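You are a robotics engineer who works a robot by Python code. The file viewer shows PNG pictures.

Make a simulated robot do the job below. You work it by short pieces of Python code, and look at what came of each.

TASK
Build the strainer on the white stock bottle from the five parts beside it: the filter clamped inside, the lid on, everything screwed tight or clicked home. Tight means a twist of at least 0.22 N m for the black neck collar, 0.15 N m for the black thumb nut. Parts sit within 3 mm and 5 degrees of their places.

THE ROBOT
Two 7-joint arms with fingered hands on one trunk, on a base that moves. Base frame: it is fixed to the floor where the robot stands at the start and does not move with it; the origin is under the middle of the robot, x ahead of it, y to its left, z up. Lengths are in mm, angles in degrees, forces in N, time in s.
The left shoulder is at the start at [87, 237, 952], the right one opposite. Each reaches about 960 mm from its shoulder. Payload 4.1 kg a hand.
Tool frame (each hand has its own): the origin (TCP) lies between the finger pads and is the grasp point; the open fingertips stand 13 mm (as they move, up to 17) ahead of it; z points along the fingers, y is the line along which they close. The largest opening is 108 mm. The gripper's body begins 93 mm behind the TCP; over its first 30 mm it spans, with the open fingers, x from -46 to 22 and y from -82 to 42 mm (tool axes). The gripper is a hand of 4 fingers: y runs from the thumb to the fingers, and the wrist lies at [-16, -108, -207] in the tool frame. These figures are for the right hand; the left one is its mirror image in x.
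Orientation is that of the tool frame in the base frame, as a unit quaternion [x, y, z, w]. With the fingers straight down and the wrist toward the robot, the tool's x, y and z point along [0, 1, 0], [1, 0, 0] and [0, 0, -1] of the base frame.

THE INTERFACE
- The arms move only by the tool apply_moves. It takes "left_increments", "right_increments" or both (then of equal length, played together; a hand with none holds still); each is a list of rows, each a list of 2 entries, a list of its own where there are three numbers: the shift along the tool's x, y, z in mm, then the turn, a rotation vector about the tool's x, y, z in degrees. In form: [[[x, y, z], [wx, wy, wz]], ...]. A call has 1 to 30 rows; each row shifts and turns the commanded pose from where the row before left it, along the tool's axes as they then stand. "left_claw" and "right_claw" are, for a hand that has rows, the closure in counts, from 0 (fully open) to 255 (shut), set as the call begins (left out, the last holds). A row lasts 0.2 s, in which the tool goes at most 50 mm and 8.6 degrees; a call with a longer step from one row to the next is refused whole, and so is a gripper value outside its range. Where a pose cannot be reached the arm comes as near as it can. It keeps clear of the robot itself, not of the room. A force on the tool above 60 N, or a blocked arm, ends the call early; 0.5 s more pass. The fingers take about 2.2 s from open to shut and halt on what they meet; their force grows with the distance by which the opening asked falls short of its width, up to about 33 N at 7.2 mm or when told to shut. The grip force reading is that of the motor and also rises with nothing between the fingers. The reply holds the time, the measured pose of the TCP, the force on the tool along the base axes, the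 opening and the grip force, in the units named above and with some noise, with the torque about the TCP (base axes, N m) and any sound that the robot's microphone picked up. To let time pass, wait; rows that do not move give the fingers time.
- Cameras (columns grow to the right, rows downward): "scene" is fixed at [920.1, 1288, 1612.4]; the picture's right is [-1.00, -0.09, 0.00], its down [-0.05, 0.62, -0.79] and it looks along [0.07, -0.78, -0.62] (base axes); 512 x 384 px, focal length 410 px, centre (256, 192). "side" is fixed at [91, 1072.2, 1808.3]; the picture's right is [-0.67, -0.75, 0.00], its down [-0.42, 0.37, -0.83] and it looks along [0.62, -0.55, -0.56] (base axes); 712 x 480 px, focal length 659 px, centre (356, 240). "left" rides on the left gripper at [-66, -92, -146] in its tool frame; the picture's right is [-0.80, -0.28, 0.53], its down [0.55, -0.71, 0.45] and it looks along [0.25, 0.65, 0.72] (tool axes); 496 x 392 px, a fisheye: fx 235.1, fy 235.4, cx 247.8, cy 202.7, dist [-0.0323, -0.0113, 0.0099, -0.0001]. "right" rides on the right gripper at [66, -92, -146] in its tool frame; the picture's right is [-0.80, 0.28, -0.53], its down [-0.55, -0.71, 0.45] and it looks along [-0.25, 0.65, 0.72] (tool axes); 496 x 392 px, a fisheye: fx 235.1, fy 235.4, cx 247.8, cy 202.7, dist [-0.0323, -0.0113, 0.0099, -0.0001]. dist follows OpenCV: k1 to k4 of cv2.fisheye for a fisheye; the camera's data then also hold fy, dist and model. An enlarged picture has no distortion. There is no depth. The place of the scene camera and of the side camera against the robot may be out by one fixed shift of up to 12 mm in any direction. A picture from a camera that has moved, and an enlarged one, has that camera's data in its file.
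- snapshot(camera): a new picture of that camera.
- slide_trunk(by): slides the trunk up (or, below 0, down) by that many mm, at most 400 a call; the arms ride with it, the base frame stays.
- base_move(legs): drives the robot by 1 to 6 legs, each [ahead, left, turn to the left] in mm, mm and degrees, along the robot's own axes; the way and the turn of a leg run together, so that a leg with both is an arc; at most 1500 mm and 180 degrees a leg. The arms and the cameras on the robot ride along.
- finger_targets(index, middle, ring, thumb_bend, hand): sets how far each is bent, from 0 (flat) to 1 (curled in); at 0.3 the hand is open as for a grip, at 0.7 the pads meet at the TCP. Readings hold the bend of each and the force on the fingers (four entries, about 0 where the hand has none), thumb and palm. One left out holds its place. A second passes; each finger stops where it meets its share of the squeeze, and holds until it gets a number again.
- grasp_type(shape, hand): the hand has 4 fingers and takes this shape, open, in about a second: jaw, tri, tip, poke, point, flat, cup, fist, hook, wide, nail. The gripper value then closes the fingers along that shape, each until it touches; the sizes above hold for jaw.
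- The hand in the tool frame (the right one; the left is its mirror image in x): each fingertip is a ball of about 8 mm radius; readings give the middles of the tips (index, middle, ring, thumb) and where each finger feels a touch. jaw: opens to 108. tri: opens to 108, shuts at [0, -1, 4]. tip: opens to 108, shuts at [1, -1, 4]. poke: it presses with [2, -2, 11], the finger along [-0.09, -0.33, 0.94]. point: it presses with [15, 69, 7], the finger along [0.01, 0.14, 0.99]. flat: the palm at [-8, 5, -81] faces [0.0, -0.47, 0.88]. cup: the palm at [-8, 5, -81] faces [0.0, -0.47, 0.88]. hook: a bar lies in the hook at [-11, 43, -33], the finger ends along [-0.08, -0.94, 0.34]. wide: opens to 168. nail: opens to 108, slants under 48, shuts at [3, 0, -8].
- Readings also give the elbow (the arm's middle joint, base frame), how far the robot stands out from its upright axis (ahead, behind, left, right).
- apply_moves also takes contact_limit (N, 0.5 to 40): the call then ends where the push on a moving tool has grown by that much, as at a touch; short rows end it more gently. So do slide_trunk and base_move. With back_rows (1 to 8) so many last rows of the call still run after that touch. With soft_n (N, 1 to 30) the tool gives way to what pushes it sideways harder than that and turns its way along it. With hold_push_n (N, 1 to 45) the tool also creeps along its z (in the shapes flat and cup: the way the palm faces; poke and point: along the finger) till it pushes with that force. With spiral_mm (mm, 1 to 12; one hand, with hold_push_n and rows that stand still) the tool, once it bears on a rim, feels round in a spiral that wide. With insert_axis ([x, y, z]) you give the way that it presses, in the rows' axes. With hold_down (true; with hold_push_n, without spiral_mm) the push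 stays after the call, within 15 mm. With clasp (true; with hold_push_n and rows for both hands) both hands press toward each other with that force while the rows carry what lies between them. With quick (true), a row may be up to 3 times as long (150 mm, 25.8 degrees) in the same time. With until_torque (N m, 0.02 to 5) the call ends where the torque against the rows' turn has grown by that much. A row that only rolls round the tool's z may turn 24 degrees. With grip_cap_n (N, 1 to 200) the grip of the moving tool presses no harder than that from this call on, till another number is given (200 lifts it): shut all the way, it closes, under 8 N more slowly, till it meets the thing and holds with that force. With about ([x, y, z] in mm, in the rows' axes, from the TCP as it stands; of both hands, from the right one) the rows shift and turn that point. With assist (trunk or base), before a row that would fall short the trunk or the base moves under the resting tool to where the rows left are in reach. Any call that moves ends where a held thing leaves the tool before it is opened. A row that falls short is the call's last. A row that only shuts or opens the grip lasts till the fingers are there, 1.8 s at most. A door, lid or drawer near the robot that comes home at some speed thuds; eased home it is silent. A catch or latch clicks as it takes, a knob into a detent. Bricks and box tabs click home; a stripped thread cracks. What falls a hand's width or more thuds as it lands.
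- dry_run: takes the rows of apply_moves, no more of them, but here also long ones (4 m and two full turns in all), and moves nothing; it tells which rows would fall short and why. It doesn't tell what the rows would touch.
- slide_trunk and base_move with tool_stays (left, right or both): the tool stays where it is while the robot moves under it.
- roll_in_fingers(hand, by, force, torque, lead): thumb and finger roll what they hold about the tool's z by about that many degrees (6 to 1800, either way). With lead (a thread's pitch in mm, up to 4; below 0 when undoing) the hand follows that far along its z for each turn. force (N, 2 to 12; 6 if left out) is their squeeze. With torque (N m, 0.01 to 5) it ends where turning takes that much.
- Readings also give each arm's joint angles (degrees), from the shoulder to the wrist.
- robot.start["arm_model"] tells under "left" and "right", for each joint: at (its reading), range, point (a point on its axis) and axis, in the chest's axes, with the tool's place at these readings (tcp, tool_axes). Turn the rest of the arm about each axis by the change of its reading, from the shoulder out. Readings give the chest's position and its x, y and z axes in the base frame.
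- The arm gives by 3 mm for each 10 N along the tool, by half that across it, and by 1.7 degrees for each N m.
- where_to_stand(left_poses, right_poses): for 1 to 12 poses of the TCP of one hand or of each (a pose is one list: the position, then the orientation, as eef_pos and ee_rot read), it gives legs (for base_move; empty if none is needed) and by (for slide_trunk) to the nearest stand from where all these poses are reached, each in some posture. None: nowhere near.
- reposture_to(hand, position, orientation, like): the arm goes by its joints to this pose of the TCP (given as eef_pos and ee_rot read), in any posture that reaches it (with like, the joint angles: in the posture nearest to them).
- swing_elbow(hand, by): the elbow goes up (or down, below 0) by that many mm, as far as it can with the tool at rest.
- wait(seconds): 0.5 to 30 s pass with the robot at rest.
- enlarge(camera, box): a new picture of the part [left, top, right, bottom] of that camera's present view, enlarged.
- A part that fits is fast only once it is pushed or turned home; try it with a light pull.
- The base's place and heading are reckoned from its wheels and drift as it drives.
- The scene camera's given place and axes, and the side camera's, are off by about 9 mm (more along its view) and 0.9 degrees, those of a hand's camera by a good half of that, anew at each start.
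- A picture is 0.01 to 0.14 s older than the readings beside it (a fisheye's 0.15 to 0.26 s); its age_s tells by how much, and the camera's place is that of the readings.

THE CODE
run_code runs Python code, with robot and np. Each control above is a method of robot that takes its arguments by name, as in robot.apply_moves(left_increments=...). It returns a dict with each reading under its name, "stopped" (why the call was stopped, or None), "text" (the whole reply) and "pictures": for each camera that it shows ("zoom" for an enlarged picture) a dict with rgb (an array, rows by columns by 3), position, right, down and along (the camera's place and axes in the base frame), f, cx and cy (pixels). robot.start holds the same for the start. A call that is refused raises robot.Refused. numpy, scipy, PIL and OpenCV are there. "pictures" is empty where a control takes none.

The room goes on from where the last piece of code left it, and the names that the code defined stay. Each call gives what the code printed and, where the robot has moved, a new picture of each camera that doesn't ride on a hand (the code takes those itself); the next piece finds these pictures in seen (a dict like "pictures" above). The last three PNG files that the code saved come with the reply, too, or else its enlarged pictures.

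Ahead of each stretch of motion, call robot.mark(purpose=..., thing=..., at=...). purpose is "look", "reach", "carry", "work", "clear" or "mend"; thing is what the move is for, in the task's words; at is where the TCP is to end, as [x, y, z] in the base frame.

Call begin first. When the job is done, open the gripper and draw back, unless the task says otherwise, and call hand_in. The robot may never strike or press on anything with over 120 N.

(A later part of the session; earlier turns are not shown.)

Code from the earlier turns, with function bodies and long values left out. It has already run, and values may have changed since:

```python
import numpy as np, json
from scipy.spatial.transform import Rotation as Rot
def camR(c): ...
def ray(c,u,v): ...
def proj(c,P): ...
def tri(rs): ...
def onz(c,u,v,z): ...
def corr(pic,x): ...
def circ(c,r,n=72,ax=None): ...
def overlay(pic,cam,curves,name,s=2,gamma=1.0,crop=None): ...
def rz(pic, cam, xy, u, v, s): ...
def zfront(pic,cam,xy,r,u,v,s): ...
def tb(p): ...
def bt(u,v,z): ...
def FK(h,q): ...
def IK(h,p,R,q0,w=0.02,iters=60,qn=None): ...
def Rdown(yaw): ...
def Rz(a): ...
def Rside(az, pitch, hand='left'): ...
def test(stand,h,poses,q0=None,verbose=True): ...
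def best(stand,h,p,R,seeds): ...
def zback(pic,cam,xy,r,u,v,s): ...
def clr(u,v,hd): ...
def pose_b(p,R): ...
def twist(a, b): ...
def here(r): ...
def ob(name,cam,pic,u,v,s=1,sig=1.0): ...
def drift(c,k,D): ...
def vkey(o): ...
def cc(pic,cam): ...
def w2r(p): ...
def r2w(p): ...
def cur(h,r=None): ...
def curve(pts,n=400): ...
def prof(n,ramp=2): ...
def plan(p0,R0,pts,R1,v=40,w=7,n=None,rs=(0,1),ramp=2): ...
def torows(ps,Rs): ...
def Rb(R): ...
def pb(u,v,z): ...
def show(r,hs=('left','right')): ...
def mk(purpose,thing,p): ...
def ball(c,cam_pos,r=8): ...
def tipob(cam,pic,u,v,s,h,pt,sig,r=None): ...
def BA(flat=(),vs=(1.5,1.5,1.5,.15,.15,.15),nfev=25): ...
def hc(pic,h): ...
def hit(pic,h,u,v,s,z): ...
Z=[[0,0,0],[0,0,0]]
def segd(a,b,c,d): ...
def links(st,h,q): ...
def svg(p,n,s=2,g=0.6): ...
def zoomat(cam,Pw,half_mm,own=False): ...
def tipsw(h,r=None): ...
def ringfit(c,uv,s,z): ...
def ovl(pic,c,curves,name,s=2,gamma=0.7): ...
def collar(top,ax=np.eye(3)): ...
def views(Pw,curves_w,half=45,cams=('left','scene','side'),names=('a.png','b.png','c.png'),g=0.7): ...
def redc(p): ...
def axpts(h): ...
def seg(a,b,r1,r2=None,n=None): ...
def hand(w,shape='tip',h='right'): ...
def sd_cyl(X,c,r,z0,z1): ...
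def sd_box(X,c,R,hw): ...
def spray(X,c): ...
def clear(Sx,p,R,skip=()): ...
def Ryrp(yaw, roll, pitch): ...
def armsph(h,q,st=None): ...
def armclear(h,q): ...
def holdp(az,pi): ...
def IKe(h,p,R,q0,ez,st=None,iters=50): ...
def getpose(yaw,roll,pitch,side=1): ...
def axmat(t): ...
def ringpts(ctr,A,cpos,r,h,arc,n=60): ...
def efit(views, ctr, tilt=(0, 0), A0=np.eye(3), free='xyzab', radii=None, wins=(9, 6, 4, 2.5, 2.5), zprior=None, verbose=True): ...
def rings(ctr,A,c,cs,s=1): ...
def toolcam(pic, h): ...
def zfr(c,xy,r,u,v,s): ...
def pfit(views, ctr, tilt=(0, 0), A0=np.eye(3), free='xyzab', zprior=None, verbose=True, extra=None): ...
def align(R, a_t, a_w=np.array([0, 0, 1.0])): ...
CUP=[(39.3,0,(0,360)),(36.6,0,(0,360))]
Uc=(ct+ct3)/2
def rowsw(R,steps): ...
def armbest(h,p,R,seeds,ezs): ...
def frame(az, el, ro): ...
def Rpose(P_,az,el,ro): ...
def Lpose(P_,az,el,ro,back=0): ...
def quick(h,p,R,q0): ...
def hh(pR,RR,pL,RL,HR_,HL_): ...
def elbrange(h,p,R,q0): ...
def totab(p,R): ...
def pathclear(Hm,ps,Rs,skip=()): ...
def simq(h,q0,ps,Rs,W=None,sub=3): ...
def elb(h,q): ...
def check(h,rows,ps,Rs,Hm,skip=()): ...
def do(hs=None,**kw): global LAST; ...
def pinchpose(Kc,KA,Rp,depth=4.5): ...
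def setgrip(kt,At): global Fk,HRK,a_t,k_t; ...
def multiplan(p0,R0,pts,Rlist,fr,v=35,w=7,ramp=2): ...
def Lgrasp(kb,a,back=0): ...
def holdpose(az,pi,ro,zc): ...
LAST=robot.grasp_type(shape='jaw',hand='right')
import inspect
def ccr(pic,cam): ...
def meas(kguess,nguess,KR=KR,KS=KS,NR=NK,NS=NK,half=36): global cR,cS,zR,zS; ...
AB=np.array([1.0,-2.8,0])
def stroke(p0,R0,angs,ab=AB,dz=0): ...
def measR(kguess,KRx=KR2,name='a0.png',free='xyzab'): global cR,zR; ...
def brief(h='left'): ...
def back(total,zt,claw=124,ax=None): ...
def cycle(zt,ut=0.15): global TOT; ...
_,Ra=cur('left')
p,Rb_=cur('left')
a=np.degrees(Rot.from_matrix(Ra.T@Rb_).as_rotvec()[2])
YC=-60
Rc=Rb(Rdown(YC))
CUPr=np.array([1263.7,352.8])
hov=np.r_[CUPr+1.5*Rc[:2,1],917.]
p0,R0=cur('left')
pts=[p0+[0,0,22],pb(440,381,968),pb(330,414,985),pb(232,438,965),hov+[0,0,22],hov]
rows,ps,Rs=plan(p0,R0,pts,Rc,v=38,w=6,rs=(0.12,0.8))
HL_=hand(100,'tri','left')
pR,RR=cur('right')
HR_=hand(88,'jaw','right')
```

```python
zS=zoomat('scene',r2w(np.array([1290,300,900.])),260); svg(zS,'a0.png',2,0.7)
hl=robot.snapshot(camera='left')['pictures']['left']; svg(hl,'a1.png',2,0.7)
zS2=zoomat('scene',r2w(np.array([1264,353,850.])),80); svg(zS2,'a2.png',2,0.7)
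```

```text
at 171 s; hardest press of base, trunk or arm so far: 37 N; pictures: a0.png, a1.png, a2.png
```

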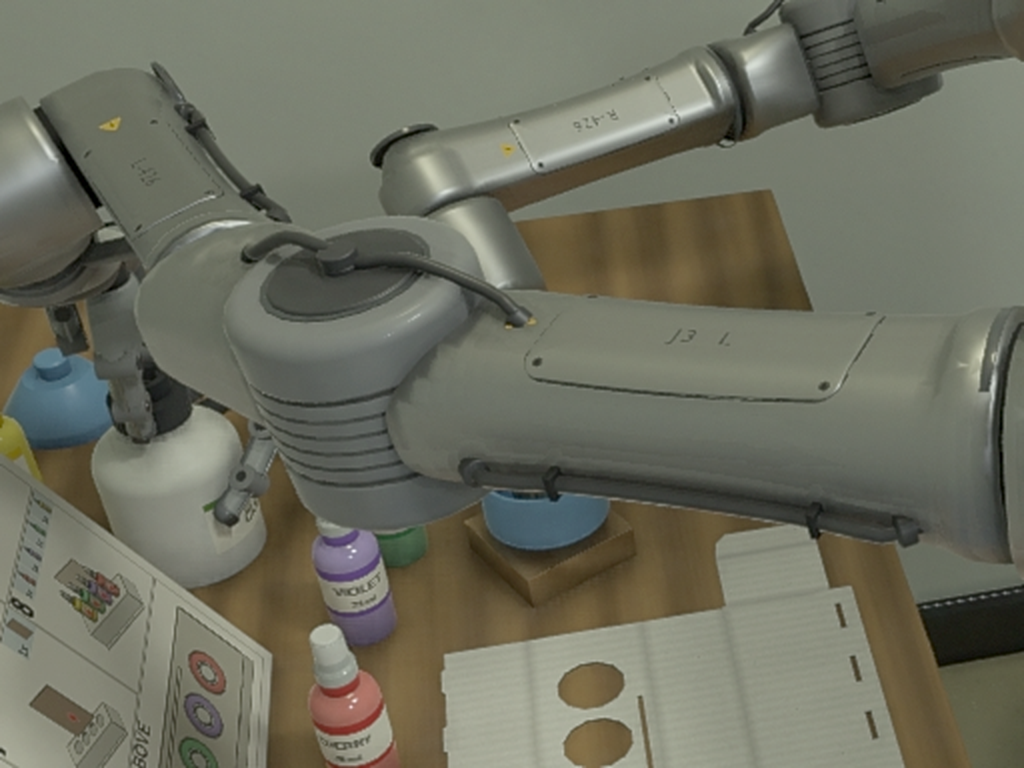

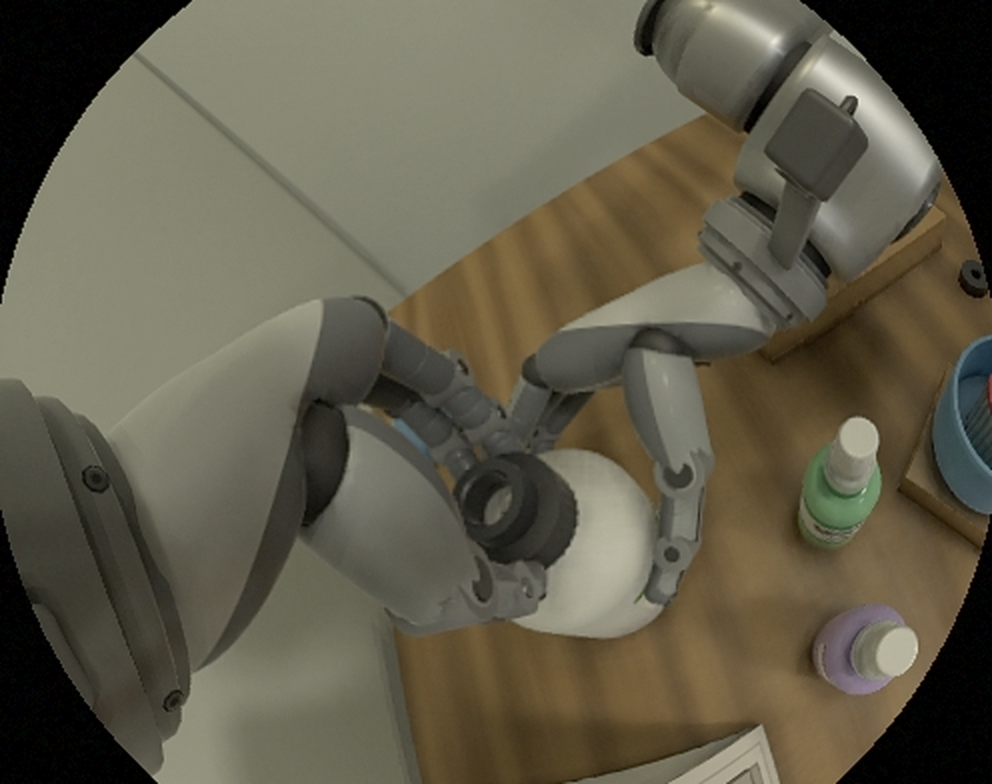

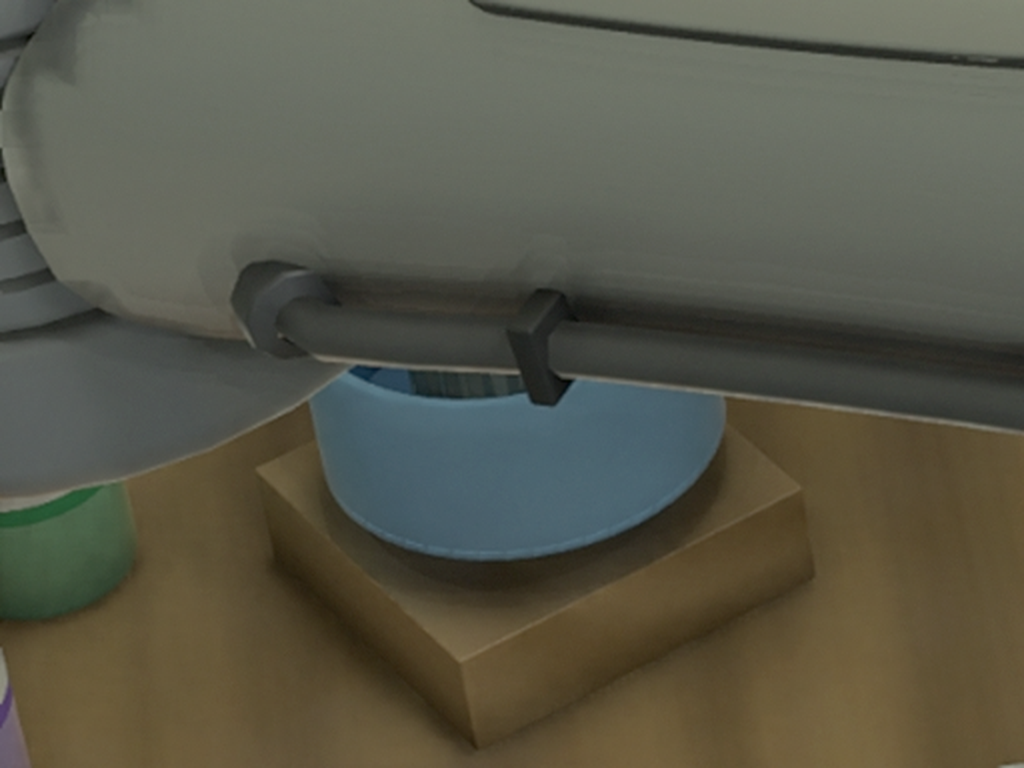

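```python
qRn=np.array(LAST['right_joint angles'])
SR_=np.array(armsph('right',qRn)); print(SR_.shape); print(np.round(SR_[::4],0))
def toT(Hm,p,R):
    pt,Rt=totab(p,R); return np.c_[Hm[:,:3]@Rt.T+pt,Hm[:,3]]
RALL=np.r_[toT(HR_,pR,RR),SR_]
def dmin(A,B):
    D=np.linalg.norm(A[:,None,:3]-B[None,:,:3],axis=2)-A[:,None,3]-B[None,:,3]; return D.min()
for yaw in (5,-5,-15,-25,-35,-45,-60,-75,-90,-105,-120,-140):
    Rc=Rb(Rdown(yaw)); o=[]
    for z,w in ((940,96),(900,96),(862,96)):
        p=np.r_[CUPr+1.5*Rc[:2,1],z]; Hm=hand(w,'tri','left')
        c=clear(Hm,*totab(p,Rc))
        o.append((round(dmin(toT(Hm,p,Rc),RALL)),round(c['mint'])))
    n=[]
    for z in (900,850,811):
        p=pb(109.2,350.3,z); Hm=hand(40,'tip','left'); c=clear(Hm,*totab(p,Rc))
        n.append((round(dmin(toT(Hm,p,Rc),RALL)),round(c['rack'])))
    print(yaw,o,n)
```

```text
(26, 4)
[[-166.  497. 1197.   62.]
 [-119.  355. 1115.   62.]
 [ -71.  213. 1032.   62.]
 [  49.  193.  996.   62.]
 [ 128.  222.  999.   48.]
 [ 234.  260. 1002.   48.]
 [ 251.  290.  986.   52.]]
5 [(38, 36), (43, 24), (31, 14)] [(-2, 65), (3, 34), (9, 25)]
-5 [(30, 34), (34, 20), (28, 10)] [(8, 62), (13, 29), (29, 19)]
-15 [(25, 35), (25, 22), (22, 11)] [(13, 60), (14, 24), (28, 12)]
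-25 [(18, 34), (15, 20), (14, 10)] [(16, 58), (9, 20), (24, 6)]
-35 [(7, 35), (5, 23), (7, 13)] [(15, 56), (6, 16), (22, 1)]
-45 [(-4, 40), (-5, 30), (0, 20)] [(15, 55), (6, 13), (21, -3)]
-60 [(-16, 52), (-16, 43), (-8, 35)] [(18, 54), (11, 10), (22, -7)]
-75 [(-21, 66), (-19, 56), (-9, 43)] [(23, 54), (17, 8), (26, -10)]
-90 [(-21, 80), (-19, 58), (-9, 49)] [(18, 54), (22, 7), (26, -10)]
-105 [(-16, 87), (-15, 62), (-12, 54)] [(16, 54), (20, 9), (20, -2)]
-120 [(-4, 87), (-4, 63), (-14, 54)] [(18, 55), (11, 13), (0, 8)]
-140 [(17, 69), (2, 60), (-5, 52)] [(24, 59), (-5, 22), (-20, 12)]
at 171 s; hardest press of base, trunk or arm so far: 37 N; pictures: none, as the robot has not moved
```

```python
YC=-4
Rc=Rb(Rdown(YC)); 
hov=np.r_[CUPr+1.5*Rc[:2,1],915.]
p0,R0=cur('left')
pts=[p0+[0,0,22],pb(440,388,968),pb(340,440,985),pb(235,450,965),hov+[0,0,22],hov]
rows,ps,Rs=plan(p0,R0,pts,Rc,v=34,w=7.5,rs=(0.1,0.9))
HL_=hand(94,'tri','left')
check('left',rows,ps,Rs,HL_)
print([round(dmin(toT(HL_,p,R),RALL)) for p,R in zip(ps,Rs)])
qs=simq('left',np.array(LAST['left_joint angles']),ps,Rs)
print([round(dmin(np.array(armsph('left',q)),RALL)) for q in qs])
print(np.round(qs[-1]))
for p,R in zip(ps,Rs): print(np.round(tb(r2w(p)),0) , end=' ')
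```

```text
left 16 rows; hand {'poster': 55, 'white': 14, 'mint': 24, 'violet': 52, 'cup': 28} arm ('poster', 55) margin 15 q [ 90.   1. -89. 105.  52. -99. 128.] elb [ 259.  771. 1176.] | every row is in reach
[9, 14, 26, 39, 45, 49, 50, 50, 36, 23, 13, 9, 13, 22, 31, 34, 35]
[122, 133, 139, 140, 146, 155, 164, 171, 177, 181, 183, 157, 132, 118, 119, 121]
[ 90.   1. -89. 105.  52. -99. 128.]
[448. 375. 924.] [448. 376. 930.] [446. 378. 943.] [435. 387. 960.] [418. 398. 968.] [399. 408. 973.] [379. 418. 977.] [359. 426. 978.] [338. 433. 979.] [317. 439. 978.] [295. 443. 975.] [274. 445. 970.] [253. 446. 963.] [234. 446. 952.] [221. 444. 935.] [218. 443. 921.] [218. 443. 915.]
at 171 s; hardest press of base, trunk or arm so far: 37 N; pictures: scene, side
```

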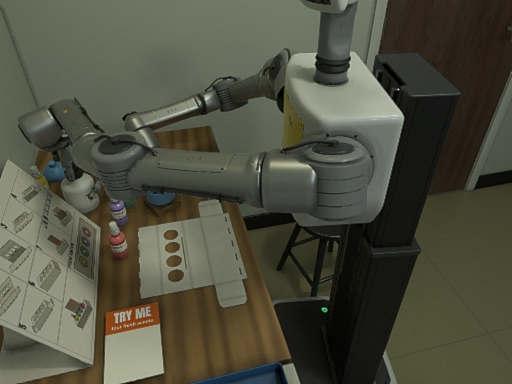

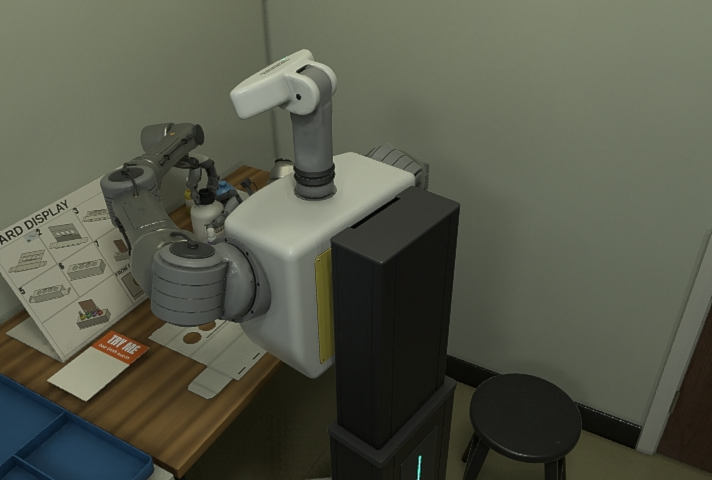

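```python
pts=[p0+[0,0,22],pb(440,390,968),pb(340,462,985),pb(240,474,968),hov+[0,3,22],hov]
rows,ps,Rs=plan(p0,R0,pts,Rc,v=34,w=7.5,rs=(0.1,0.9))
check('left',rows,ps,Rs,HL_)
d=[round(dmin(toT(HL_,p,R),RALL)) for p,R in zip(ps,Rs)]; print(d)
if min(d[3:])>=18:
    mk('reach','blue cup with the filter',np.r_[hov[:2],862])
    rows=[[[0,0,-0.3],[0,0,0]]]+rows
    do(left_increments=rows,left_claw=32,grip_cap_n=12)
    show(LAST,('right',))
    hl=robot.snapshot(camera='left')['pictures']['left']; svg(hl,'a1.png',2,0.7)
    zL=zoomat('left',np.r_[CUPr,860],75); cL=hc(zL,'left')
    u1,B1=efit([(zL,cL,[(39.3,0,(0,360)),(36.6,0,(0,360))])],np.r_[CUPr,874.5],free='xyz',wins=(9,6,4,2.5))[:2]
    ovl(zL,cL,rings(u1,B1,cL,CUP),'a0.png',2,0.7)
```

```text
left 16 rows; hand {'poster': 55, 'white': 14, 'mint': 24, 'violet': 47, 'cup': 28} arm ('poster', 55) margin 14 q [  90.    1.  -88.  105.   52. -100.  128.] elb [ 259.  771. 1173.] | every row is in reach
[9, 14, 27, 40, 48, 54, 56, 53, 43, 35, 30, 29, 31, 34, 35, 35, 35]
t 175.9 stopped None
  > left joints allow a turn about the tool's z of: [60.0, -60.0]
  > hardest press of base, trunk or arm so far: 37 N
left pos [1264.6  354.4  912.2] tab [217.57 444.01 912.2 ] yaw -4.7 z [0.006, 0.005, -1.0] F [0.6, 0.2, 0.3] T [0.01, -0.01, -0.03] w 95.5 gf 0.1
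   q [93.7, 1.9, -91.2, 105.6, 54.6, -96.5, 130.4] elb [ 255.  772. 1197.] tips [[-9.3, 54.5, 3.3], [9.0, 55.3, 4.1], [27.3, -7.0, -60.0], [7.3, -55.4, 3.0]] ff [0.1, 0.0, 0.0, 0.0, 0.0, 0.0]
   meas-cmd [-0.55  1.2  -3.1 ] [ 0.3  -0.37 -0.72]
t 175.9 stopped None
  > left joints allow a turn about the tool's z of: [60.0, -60.0]
  > hardest press of base, trunk or arm so far: 37 N
right pos [1501.4  369.1  856. ] tab [445.67 378.76 856.  ] yaw -46.8 z [0.377, 0.788, -0.487] F [0.3, 0.8, -0.2] T [-0.09, 0.04, 0.03] w 85.3 gf 11.4
   q [26.7, 57.3, -34.4, 98.2, -154.8, 30.3, -65.2] elb [ -59.  176. 1013.] tips [[8.9, 49.3, 5.6], [-9.3, 52.0, 3.4], [-27.7, 50.8, 1.3], [-5.3, -48.2, 2.3]] ff [4.6, 3.6, 2.4, 0.0, 10.2, 0.1]
fit [1262.59  353.59  872.71    0.      0.      1.  ] med 0.37
at 176 s; hardest press of base, trunk or arm so far: 37 N; pictures: scene, side, a1.png, a0.png
```

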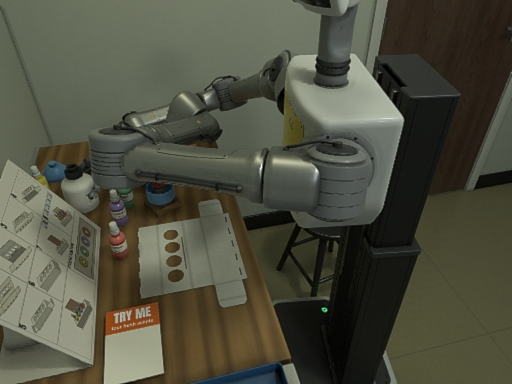

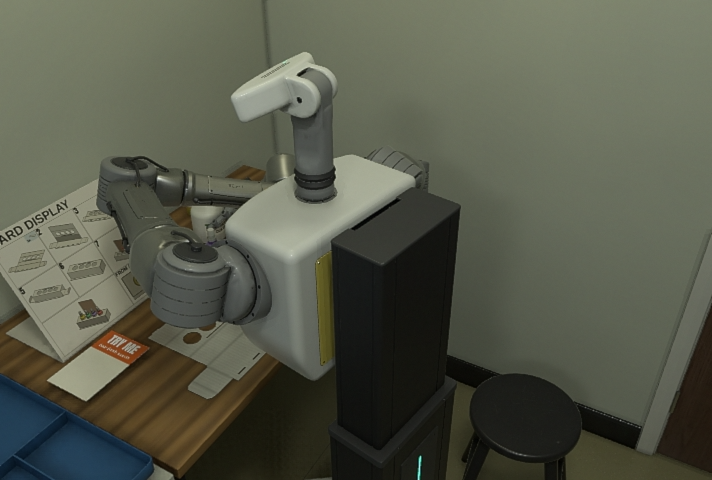

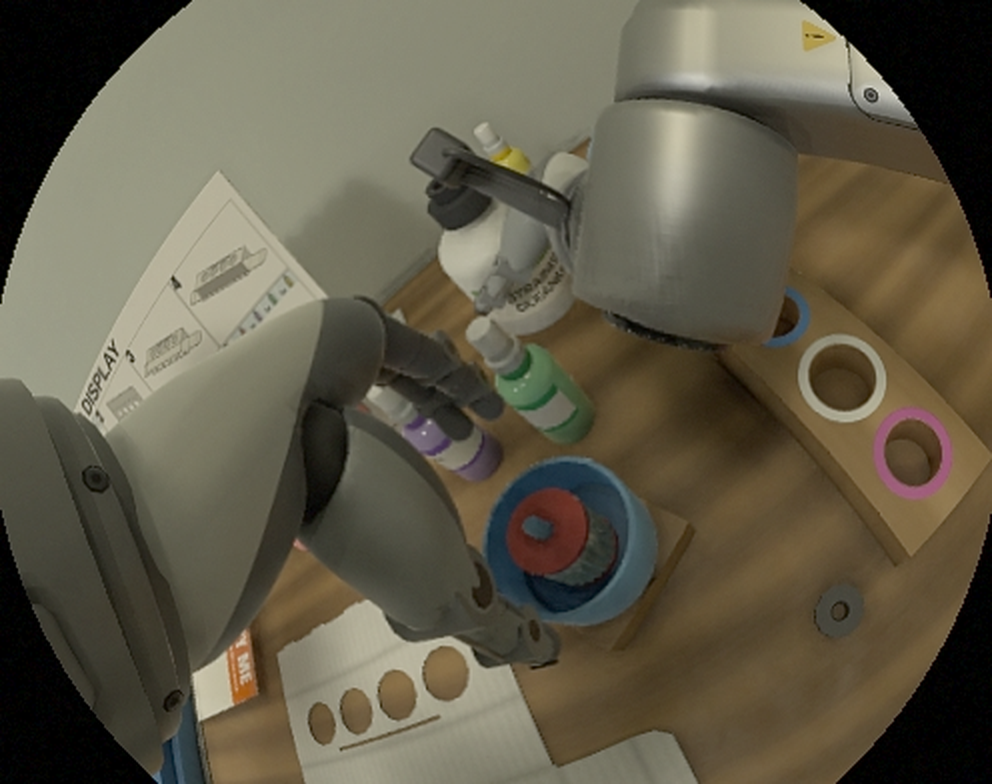

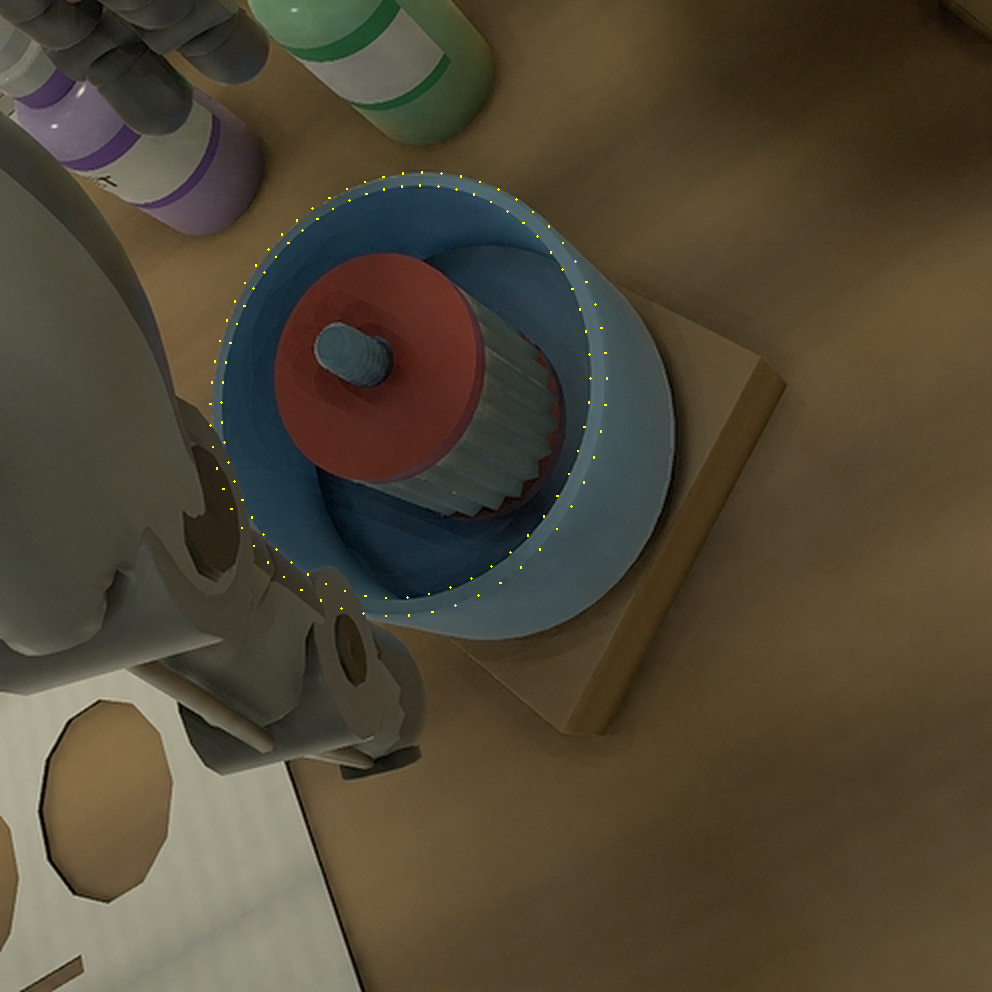

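```python
p0,R0=cur('left')
Rc=Rb(Rdown(-4.7))
cupL=np.array([1262.9,353.4])
tgt=np.r_[cupL-(Rc@np.array([2.0,-0.5,0]))[:2],861.]
rows,ps,Rs=plan(p0,R0,[np.r_[tgt[:2],890],tgt],Rc,v=18,w=5,rs=(0,0.6))
check('left',rows,ps,Rs,HL_)
print([round(dmin(toT(HL_,p,R),RALL)) for p,R in zip(ps,Rs)])
do(left_increments=rows)
print('target',tgt)
```

```text
left 4 rows; hand {'table': 46, 'mint': 12, 'violet': 43, 'cup': 5} arm ('cup', 149) margin 19 q [ 90.  -0. -96. 102.  51. -93. 132.] elb [ 252.  762. 1165.] | every row is in reach
[37, 35, 32, 28, 27]
t 177.9 stopped None
  > left joints allow a turn about the tool's z of: [130.0, -60.0]
  > hardest press of base, trunk or arm so far: 37 N
left pos [1263.7  350.9  863.1] tab [215.55 441.01 863.1 ] yaw -4.3 z [-0.004, -0.005, -1.0] F [0.3, 1.1, -0.1] T [-0.03, -0.06, -0.01] w 95.5 gf 0.0
   q [89.3, -0.6, -95.4, 101.7, 50.5, -93.8, 131.4] elb [ 251.  769. 1158.] tips [[-9.3, 54.5, 3.3], [9.0, 55.3, 4.1], [27.3, -7.0, -60.0], [7.3, -55.4, 3.0]] ff [0.0, 0.0, 0.1, 0.0, 0.0, 0.0]
   meas-cmd [-0.45  0.78 -1.02] [ 0.02 -0.16 -0.33]
target [1263.89  351.59  861.  ]
at 178 s; hardest press of base, trunk or arm so far: 37 N; pictures: scene, side
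```

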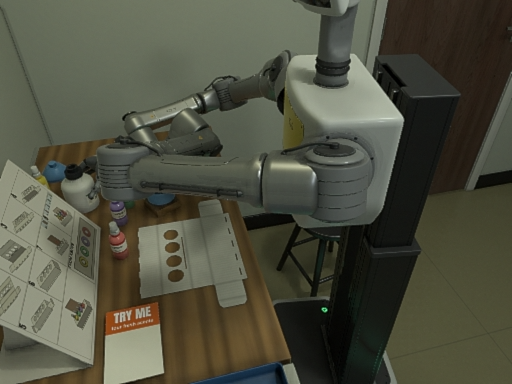

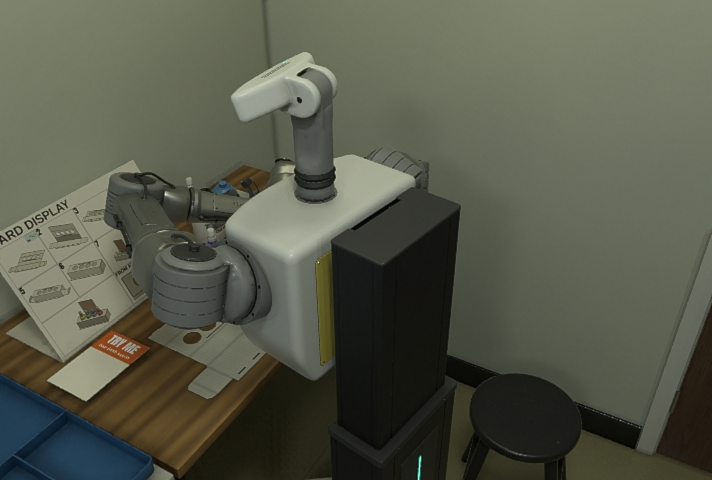

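```python
do(left_increments=[[[0,0,2],[0,0,0]],Z],left_claw=255,grip_cap_n=10)
print(LAST['left_touch'])
def cupL_fit(name='a0.png',g=None):
    p,R=cur('left')
    g=p+R@np.array([2,-0.5,-11.]) if g is None else g
    zL=zoomat('left',g-[0,0,10],58); cL=hc(zL,'left')
    CU=[(39.3,0,(-20,200)),(36.6,0,(-20,200)),(39.3,-39.5,(-20,70))]
    u1,B1=efit([(zL,cL,CU[:2])],g,free='xyzab',wins=(12,9,6,4,2.5))[:2]
    ovl(zL,cL,rings(u1,B1,cL,CU+[(19.6,7.5,(0,360)),(4,23,(0,360))]),name,2,0.7)
    print('in tool',np.round(R.T@(u1-p),2),np.round(R.T@B1[:,2],3))
    return u1,B1
u1,B1=cupL_fit(g=np.array([1262.6,353.6,872.7]))
```

```text
t 178.8 stopped None
  > left joints allow a turn about the tool's z of: [140.0, -60.0]
  > hardest press of base, trunk or arm so far: 37 N
left pos [1264.3  350.2  861.4] tab [215.88 440.15 861.4 ] yaw -4.3 z [-0.004, -0.005, -1.0] F [-0.3, -0.8, -0.4] T [0.03, 0.0, 0.02] w 77.7 gf 0.8
   q [89.2, -0.7, -95.6, 101.6, 50.3, -93.7, 131.4] elb [ 249.  765. 1159.] tips [[-9.4, 44.1, 4.1], [8.9, 45.4, 3.4], [27.3, -7.0, -60.0], [5.0, -47.8, 2.4]] ff [0.6, 0.7, 0.0, 0.0, 1.2, 0.0]
   meas-cmd [ 0.16  0.09 -0.72] [ 0.02 -0.16 -0.33]
[[-6.8, 37.7, 4.3], [8.6, 38.0, 4.2], None, [5.2, -39.4, 2.8]]
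fit [1265.46  354.86  868.52    0.07   -2.21    1.  ] med 0.33
in tool [ 4.16  2.31 -7.15] [ 0.01 -0.04 -1.  ]
at 179 s; hardest press of base, trunk or arm so far: 37 N; pictures: scene, side, a0.png
```

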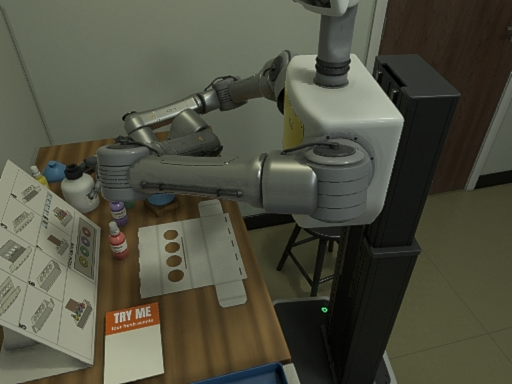

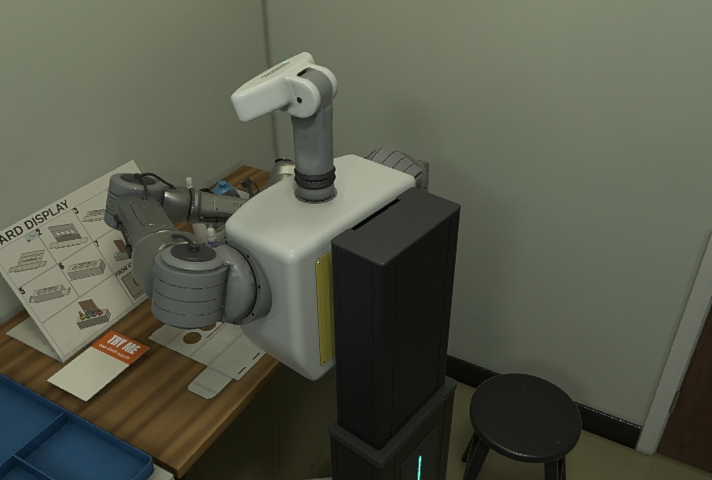

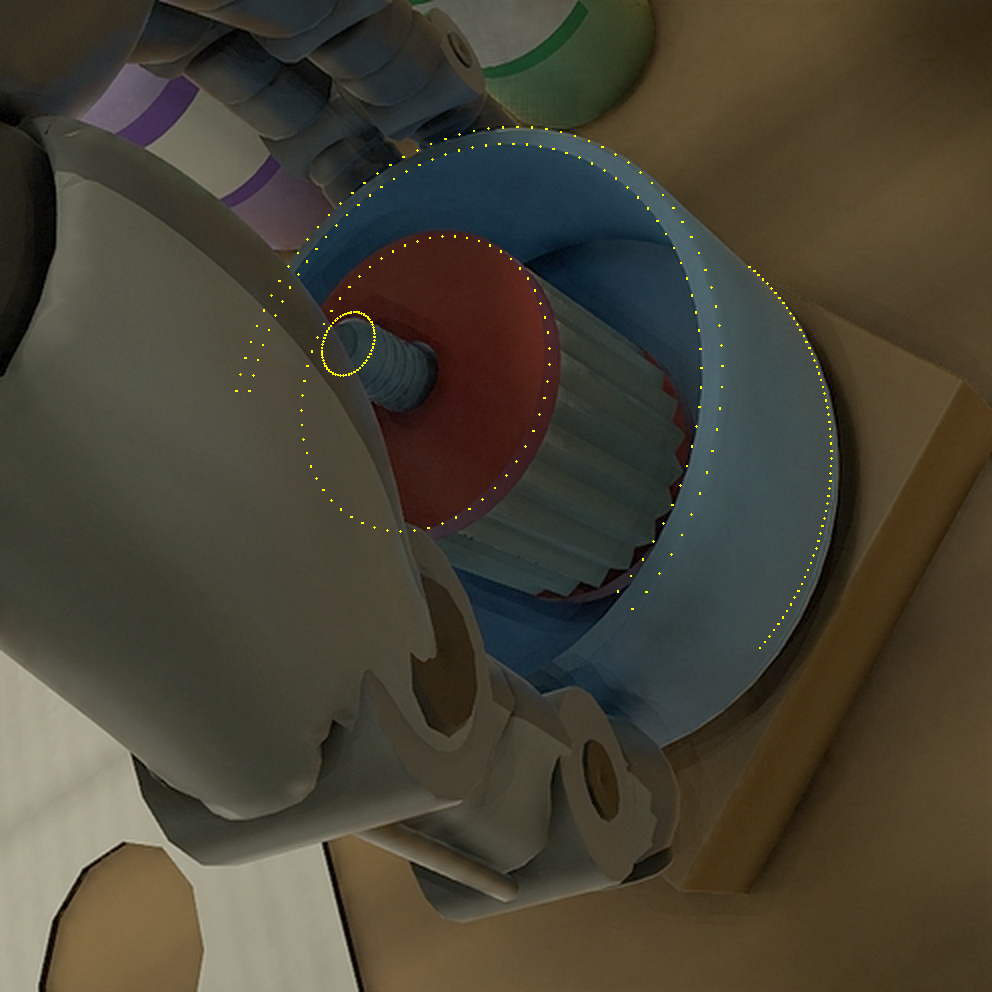

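```python
mk('carry','blue cup with the filter',np.array([1501,368,968.]))
do(left_increments=[Z,Z],left_claw=255)
if LAST['left_finger_force']>7:
    p0,R0=cur('left')
    do(left_increments=rowsw(R0,[[0,0,3],[0,0,6],[0,0,9],[0,0,10],[0,0,8]]))
    print(LAST['left_touch'])
zS2=zoomat('scene',r2w(np.array([1264,353,860.])),80); svg(zS2,'a2.png',2,0.7)
p,R=cur('left')
u1,B1=cupL_fit(g=p+R@np.array([2.5,-1.5,-11.5]))
```

```text
t 179.7 stopped None
  > left joints allow a turn about the tool's z of: [140.0, -60.0]
  > hardest press of base, trunk or arm so far: 37 N
left pos [1264.3  350.2  861.3] tab [215.88 440.15 861.3 ] yaw -4.3 z [-0.004, -0.005, -1.0] F [0.0, -0.6, 0.5] T [0.02, 0.0, -0.02] w 73.5 gf 10.0
   q [89.2, -0.7, -95.6, 101.6, 50.3, -93.7, 131.4] elb [ 249.  765. 1159.] tips [[-9.2, 42.0, 4.6], [9.6, 43.0, 3.8], [27.2, -7.3, -66.4], [4.4, -45.7, 3.0]] ff [4.8, 4.8, 0.0, 0.0, 9.4, 0.1]
   meas-cmd [ 0.16  0.09 -0.82] [ 0.02 -0.16 -0.33]
t 181.2 stopped None
  > left joints allow a turn about the tool's z of: [100.0, -60.0]
  > hardest press of base, trunk or arm so far: 37 N
left pos [1264.7  353.3  897.4] tab [217.29 442.94 897.4 ] yaw -4.3 z [-0.004, -0.005, -1.0] F [-1.1, 0.1, -1.6] T [-0.02, 0.0, 0.0] w 73.9 gf 9.9
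   q [91.5, 0.9, -92.2, 104.2, 52.9, -95.9, 130.7] elb [ 256.  770. 1183.] tips [[-9.2, 42.0, 4.6], [9.6, 43.0, 3.8], [26.0, -3.4, -71.3], [4.4, -45.7, 3.0]] ff [4.7, 4.8, 0.0, 0.0, 9.5, 0.1]
   meas-cmd [ 0.46  3.17 -0.72] [ 0.02 -0.16 -0.33]
[[-7.2, 36.6, 4.4], [9.9, 38.1, 4.7], None, [4.6, -40.2, 2.7]]
fit [1271.71  359.26  895.35    7.77   -5.91    1.  ] med 0.32
in tool [3.92 8.34 2.  ] [-0.11 -0.14 -0.98]
at 181 s; hardest press of base, trunk or arm so far: 37 N; pictures: scene, side, a2.png, a0.png
```

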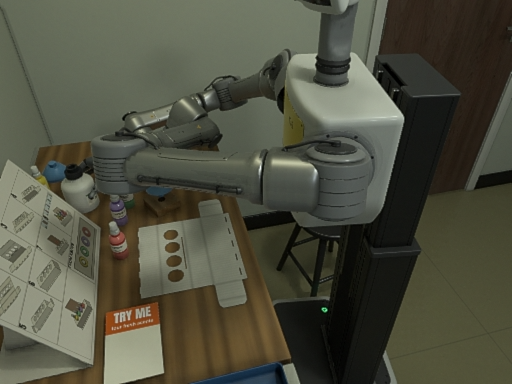

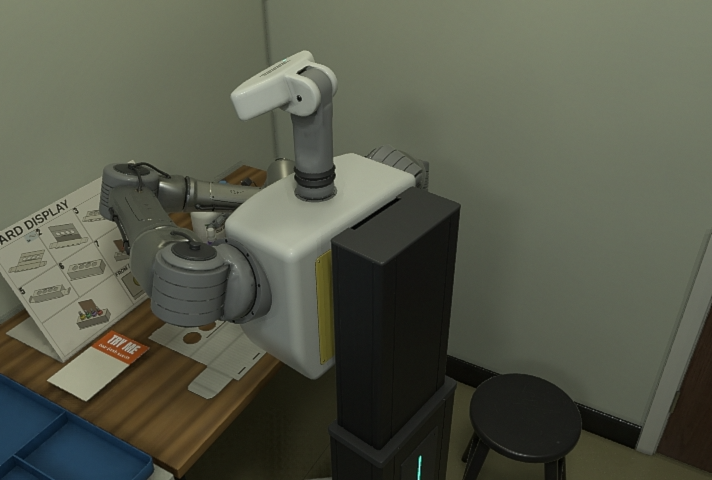

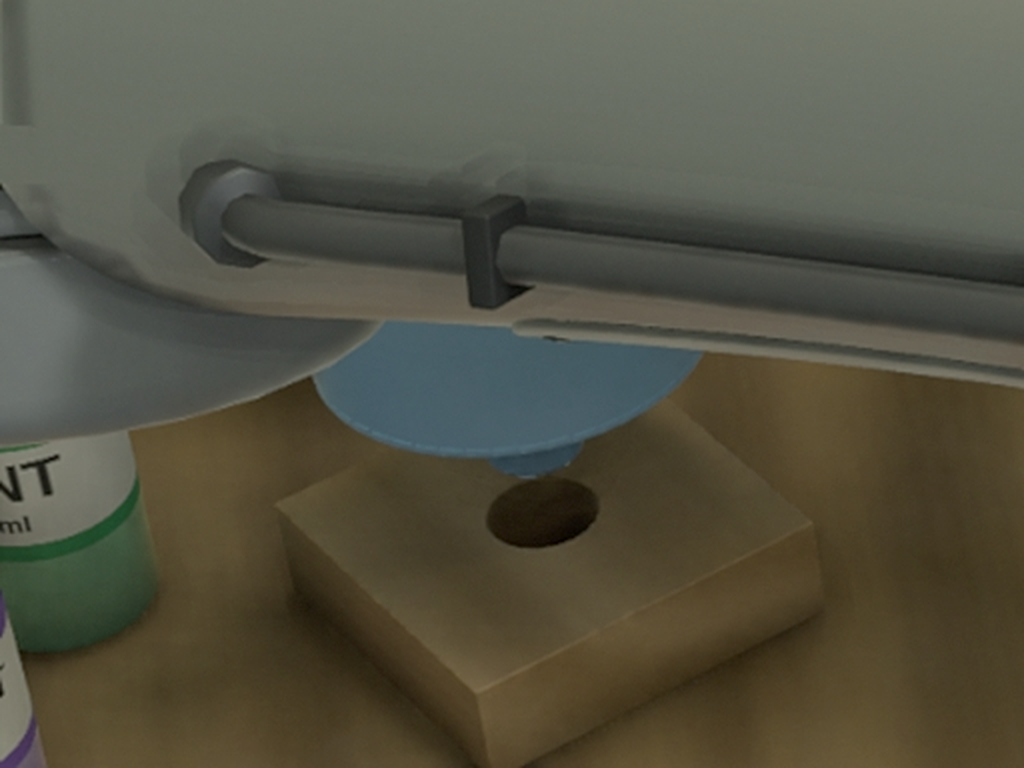

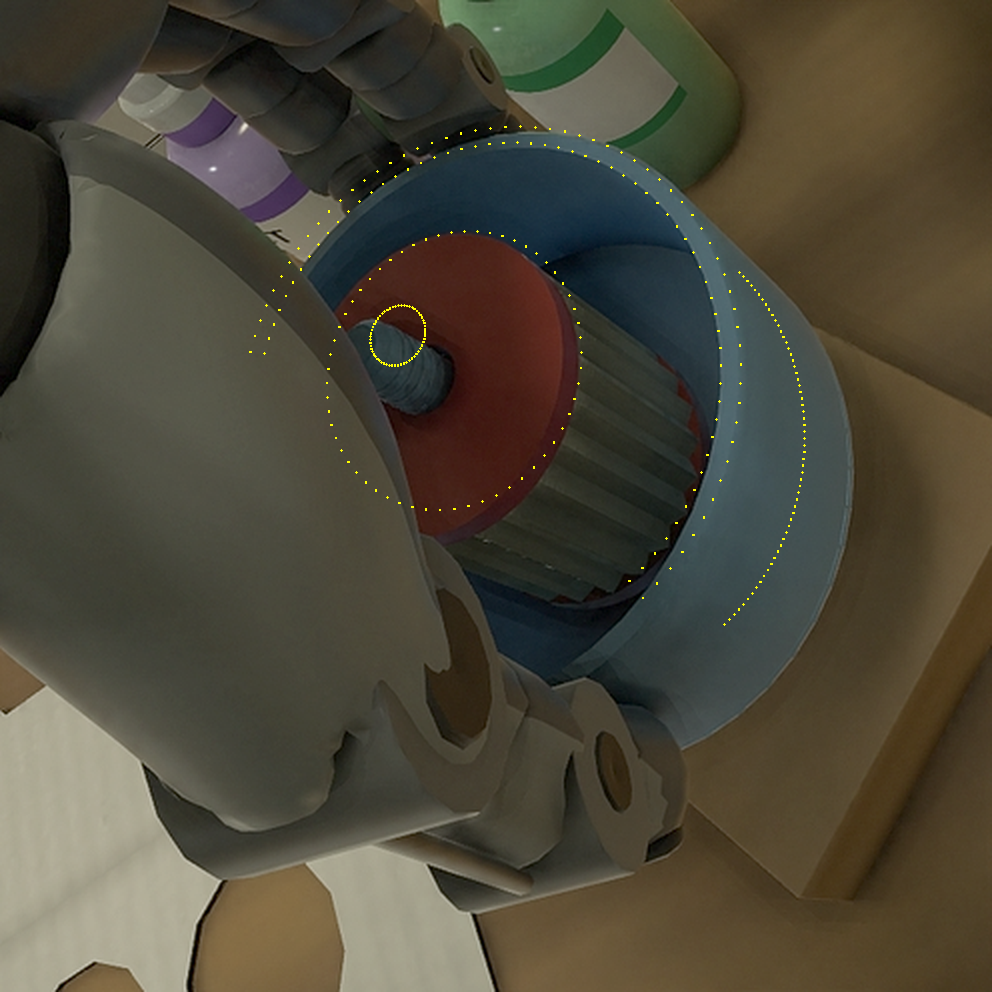

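```python
cS2=ccr(zS2,'scene')
p,R=cur('left'); ax=p+R@np.array([2.0,-1.5,0])
def zfront(c,u,v,ax,r):
    o=np.array(c['position']); d=ray(c,u,v); d=d[1] if isinstance(d,tuple) else d
    hd=d[:2]/np.linalg.norm(d[:2]); t=((ax[:2]-o[:2])@hd-r)/np.linalg.norm(d[:2]); return o+t*d
print('TCP',p)
print('cup bottom edge',zfront(cS2,500/2,457/2,ax,39.3))
print('spigot bottom',zfront(cS2,533/2,479/2,ax,7.5))
print('block hole front',zfront(cS2,545/2,547/2,ax,11))
print('scale mm/px',np.linalg.norm(ax-cS2['position'])/cS2['f']/2)
# collar now
zR=zoomat('right',np.array([1501,367,928.]),40); cR=hc(zR,'right')
zS=zoomat('scene',r2w(np.array([1501,367,928.])),52); cS=ccr(zS,'scene')
KSf=[(15.6,0,(0,360)),(23.4,-12.5,(-130,130)),(23.6,-30,(-70,70))]
KRf=[(15.6,0,(0,360)),(23.4,-12.5,(-120,120)),(23.6,-30,(-70,70))]
k8,A8=efit([(zR,cR,KRf),(zS,cS,KSf)],np.array([1500,366.5,939.5]),free='xyzab',wins=(12,10,8,6,4,2.5,2.5))[:2]
ovl(zR,cR,rings(k8,A8,cR,KRf+[(11.3,0,(0,360)),(9.5,-1.5,(0,360))]),'a0.png',2,0.6); ovl(zS,cS,rings(k8,A8,cS,KSf),'a1.png',2,0.6)
```

```text
TCP [1264.7  353.3  897.4]
cup bottom edge [1253.83  393.61  873.61]
spigot bottom [1260.46  362.    841.85]
block hole front [1259.31  365.31  826.67]
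scale mm/px 0.2040792148743307
fit [1500.07  366.96  939.76    0.59   -1.21    1.  ] med 0.26
at 181 s; hardest press of base, trunk or arm so far: 37 N; pictures: a0.png, a1.png
```

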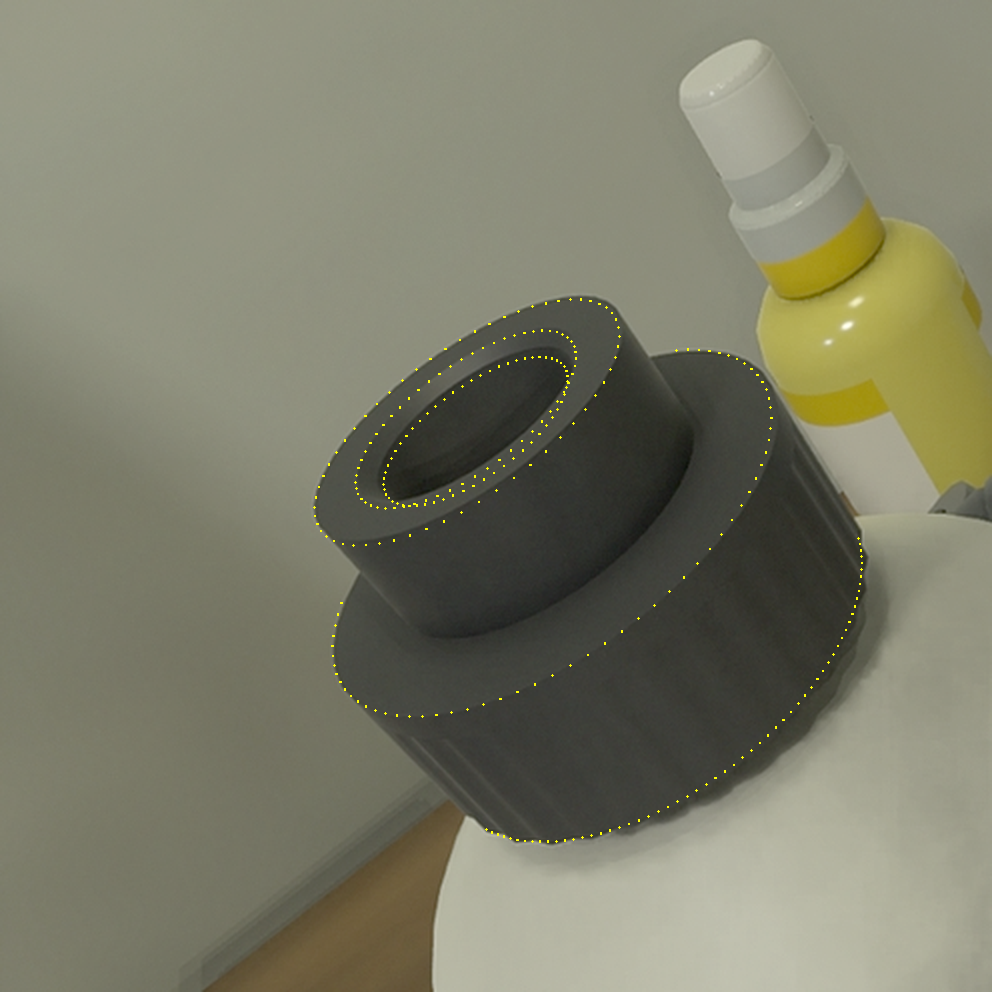

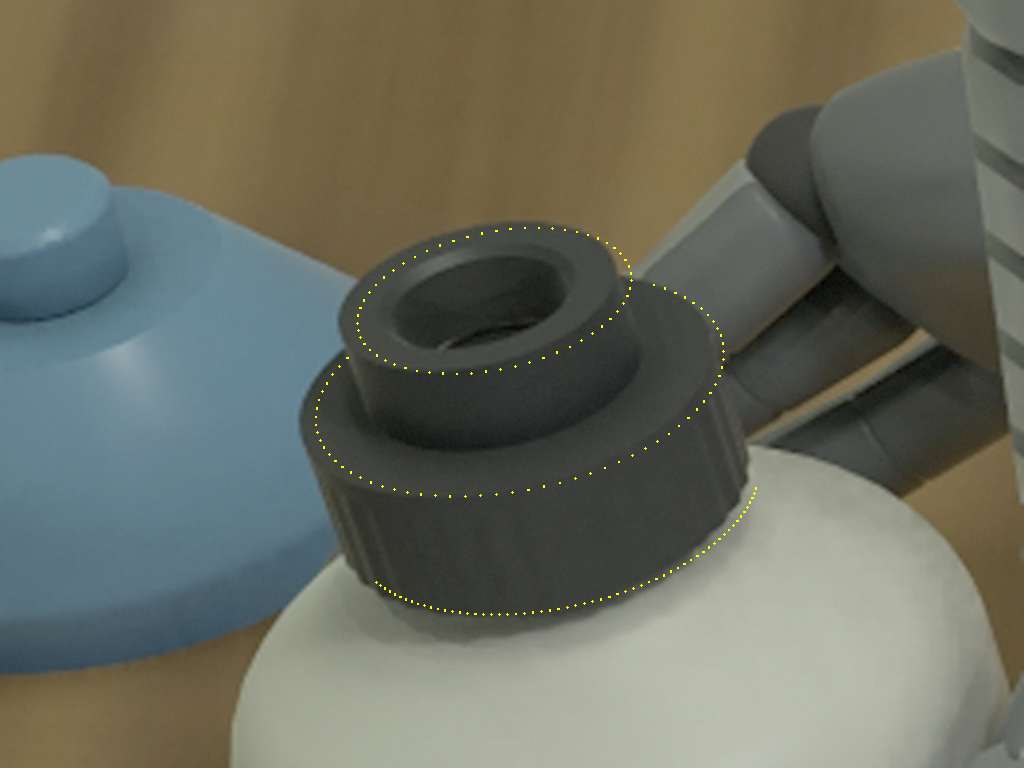

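```python
k8,A8=efit([(zR,cR,KRf),(zS,cS,KSf)],np.array([1501.5,367.6,939.2]),free='xyzab',wins=(5,4,2.5,2.5))[:2]
CT_=np.array([2.0,-1.5,0])
Rc=Rb(Rdown(-6))
tgt=np.r_[k8[:2]+[-0.8,0.8]-(Rc@CT_)[:2],1008.]
p0,R0=cur('left')
pts=[p0+[0,0,35],pb(235,448,985),pb(330,438,1015),pb(425,390,1020),tgt]
rows,ps,Rs=plan(p0,R0,pts,Rc,v=32,w=6)
cupS=np.array([[2+32*np.cos(a),-1.5+32*np.sin(a),z,8] for a in np.arange(0,6.28,0.3) for z in (-4,8,19)]+[[2,-1.5,z,12] for z in (30,38,45)])
HLC=np.r_[hand(74,'tri','left'),cupS]
check('left',rows,ps,Rs,HLC)
pR,RR=cur('right'); RALL=np.r_[toT(HR_,pR,RR),np.array(armsph('right',np.array(LAST['right_joint angles'])))]
d=[round(dmin(toT(HLC,p,R),RALL)) for p,R in zip(ps,Rs)]; print(d)
print([round(clear(HLC,*totab(p,R))['mint']) for p,R in zip(ps,Rs)])
```

```text
fit [1500.18  367.05  939.7     0.58   -1.32    1.  ] med 0.29
left 12 rows; hand {'table': 38, 'white': 27, 'mint': 30, 'violet': 55, 'cup': -35} arm ('cup', 185) margin 17 q [100.  -3. -85.  57.  63. -76.  89.] elb [ 235.  731. 1231.] | every row is in reach
[30, 26, 19, 18, 21, 16, 3, 1, 10, 27, 43, 55, 59]
[30, 30, 35, 44, 50, 43, 37, 42, 56, 77, 98, 108, 112]
at 181 s; hardest press of base, trunk or arm so far: 37 N; pictures: scene, side
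```

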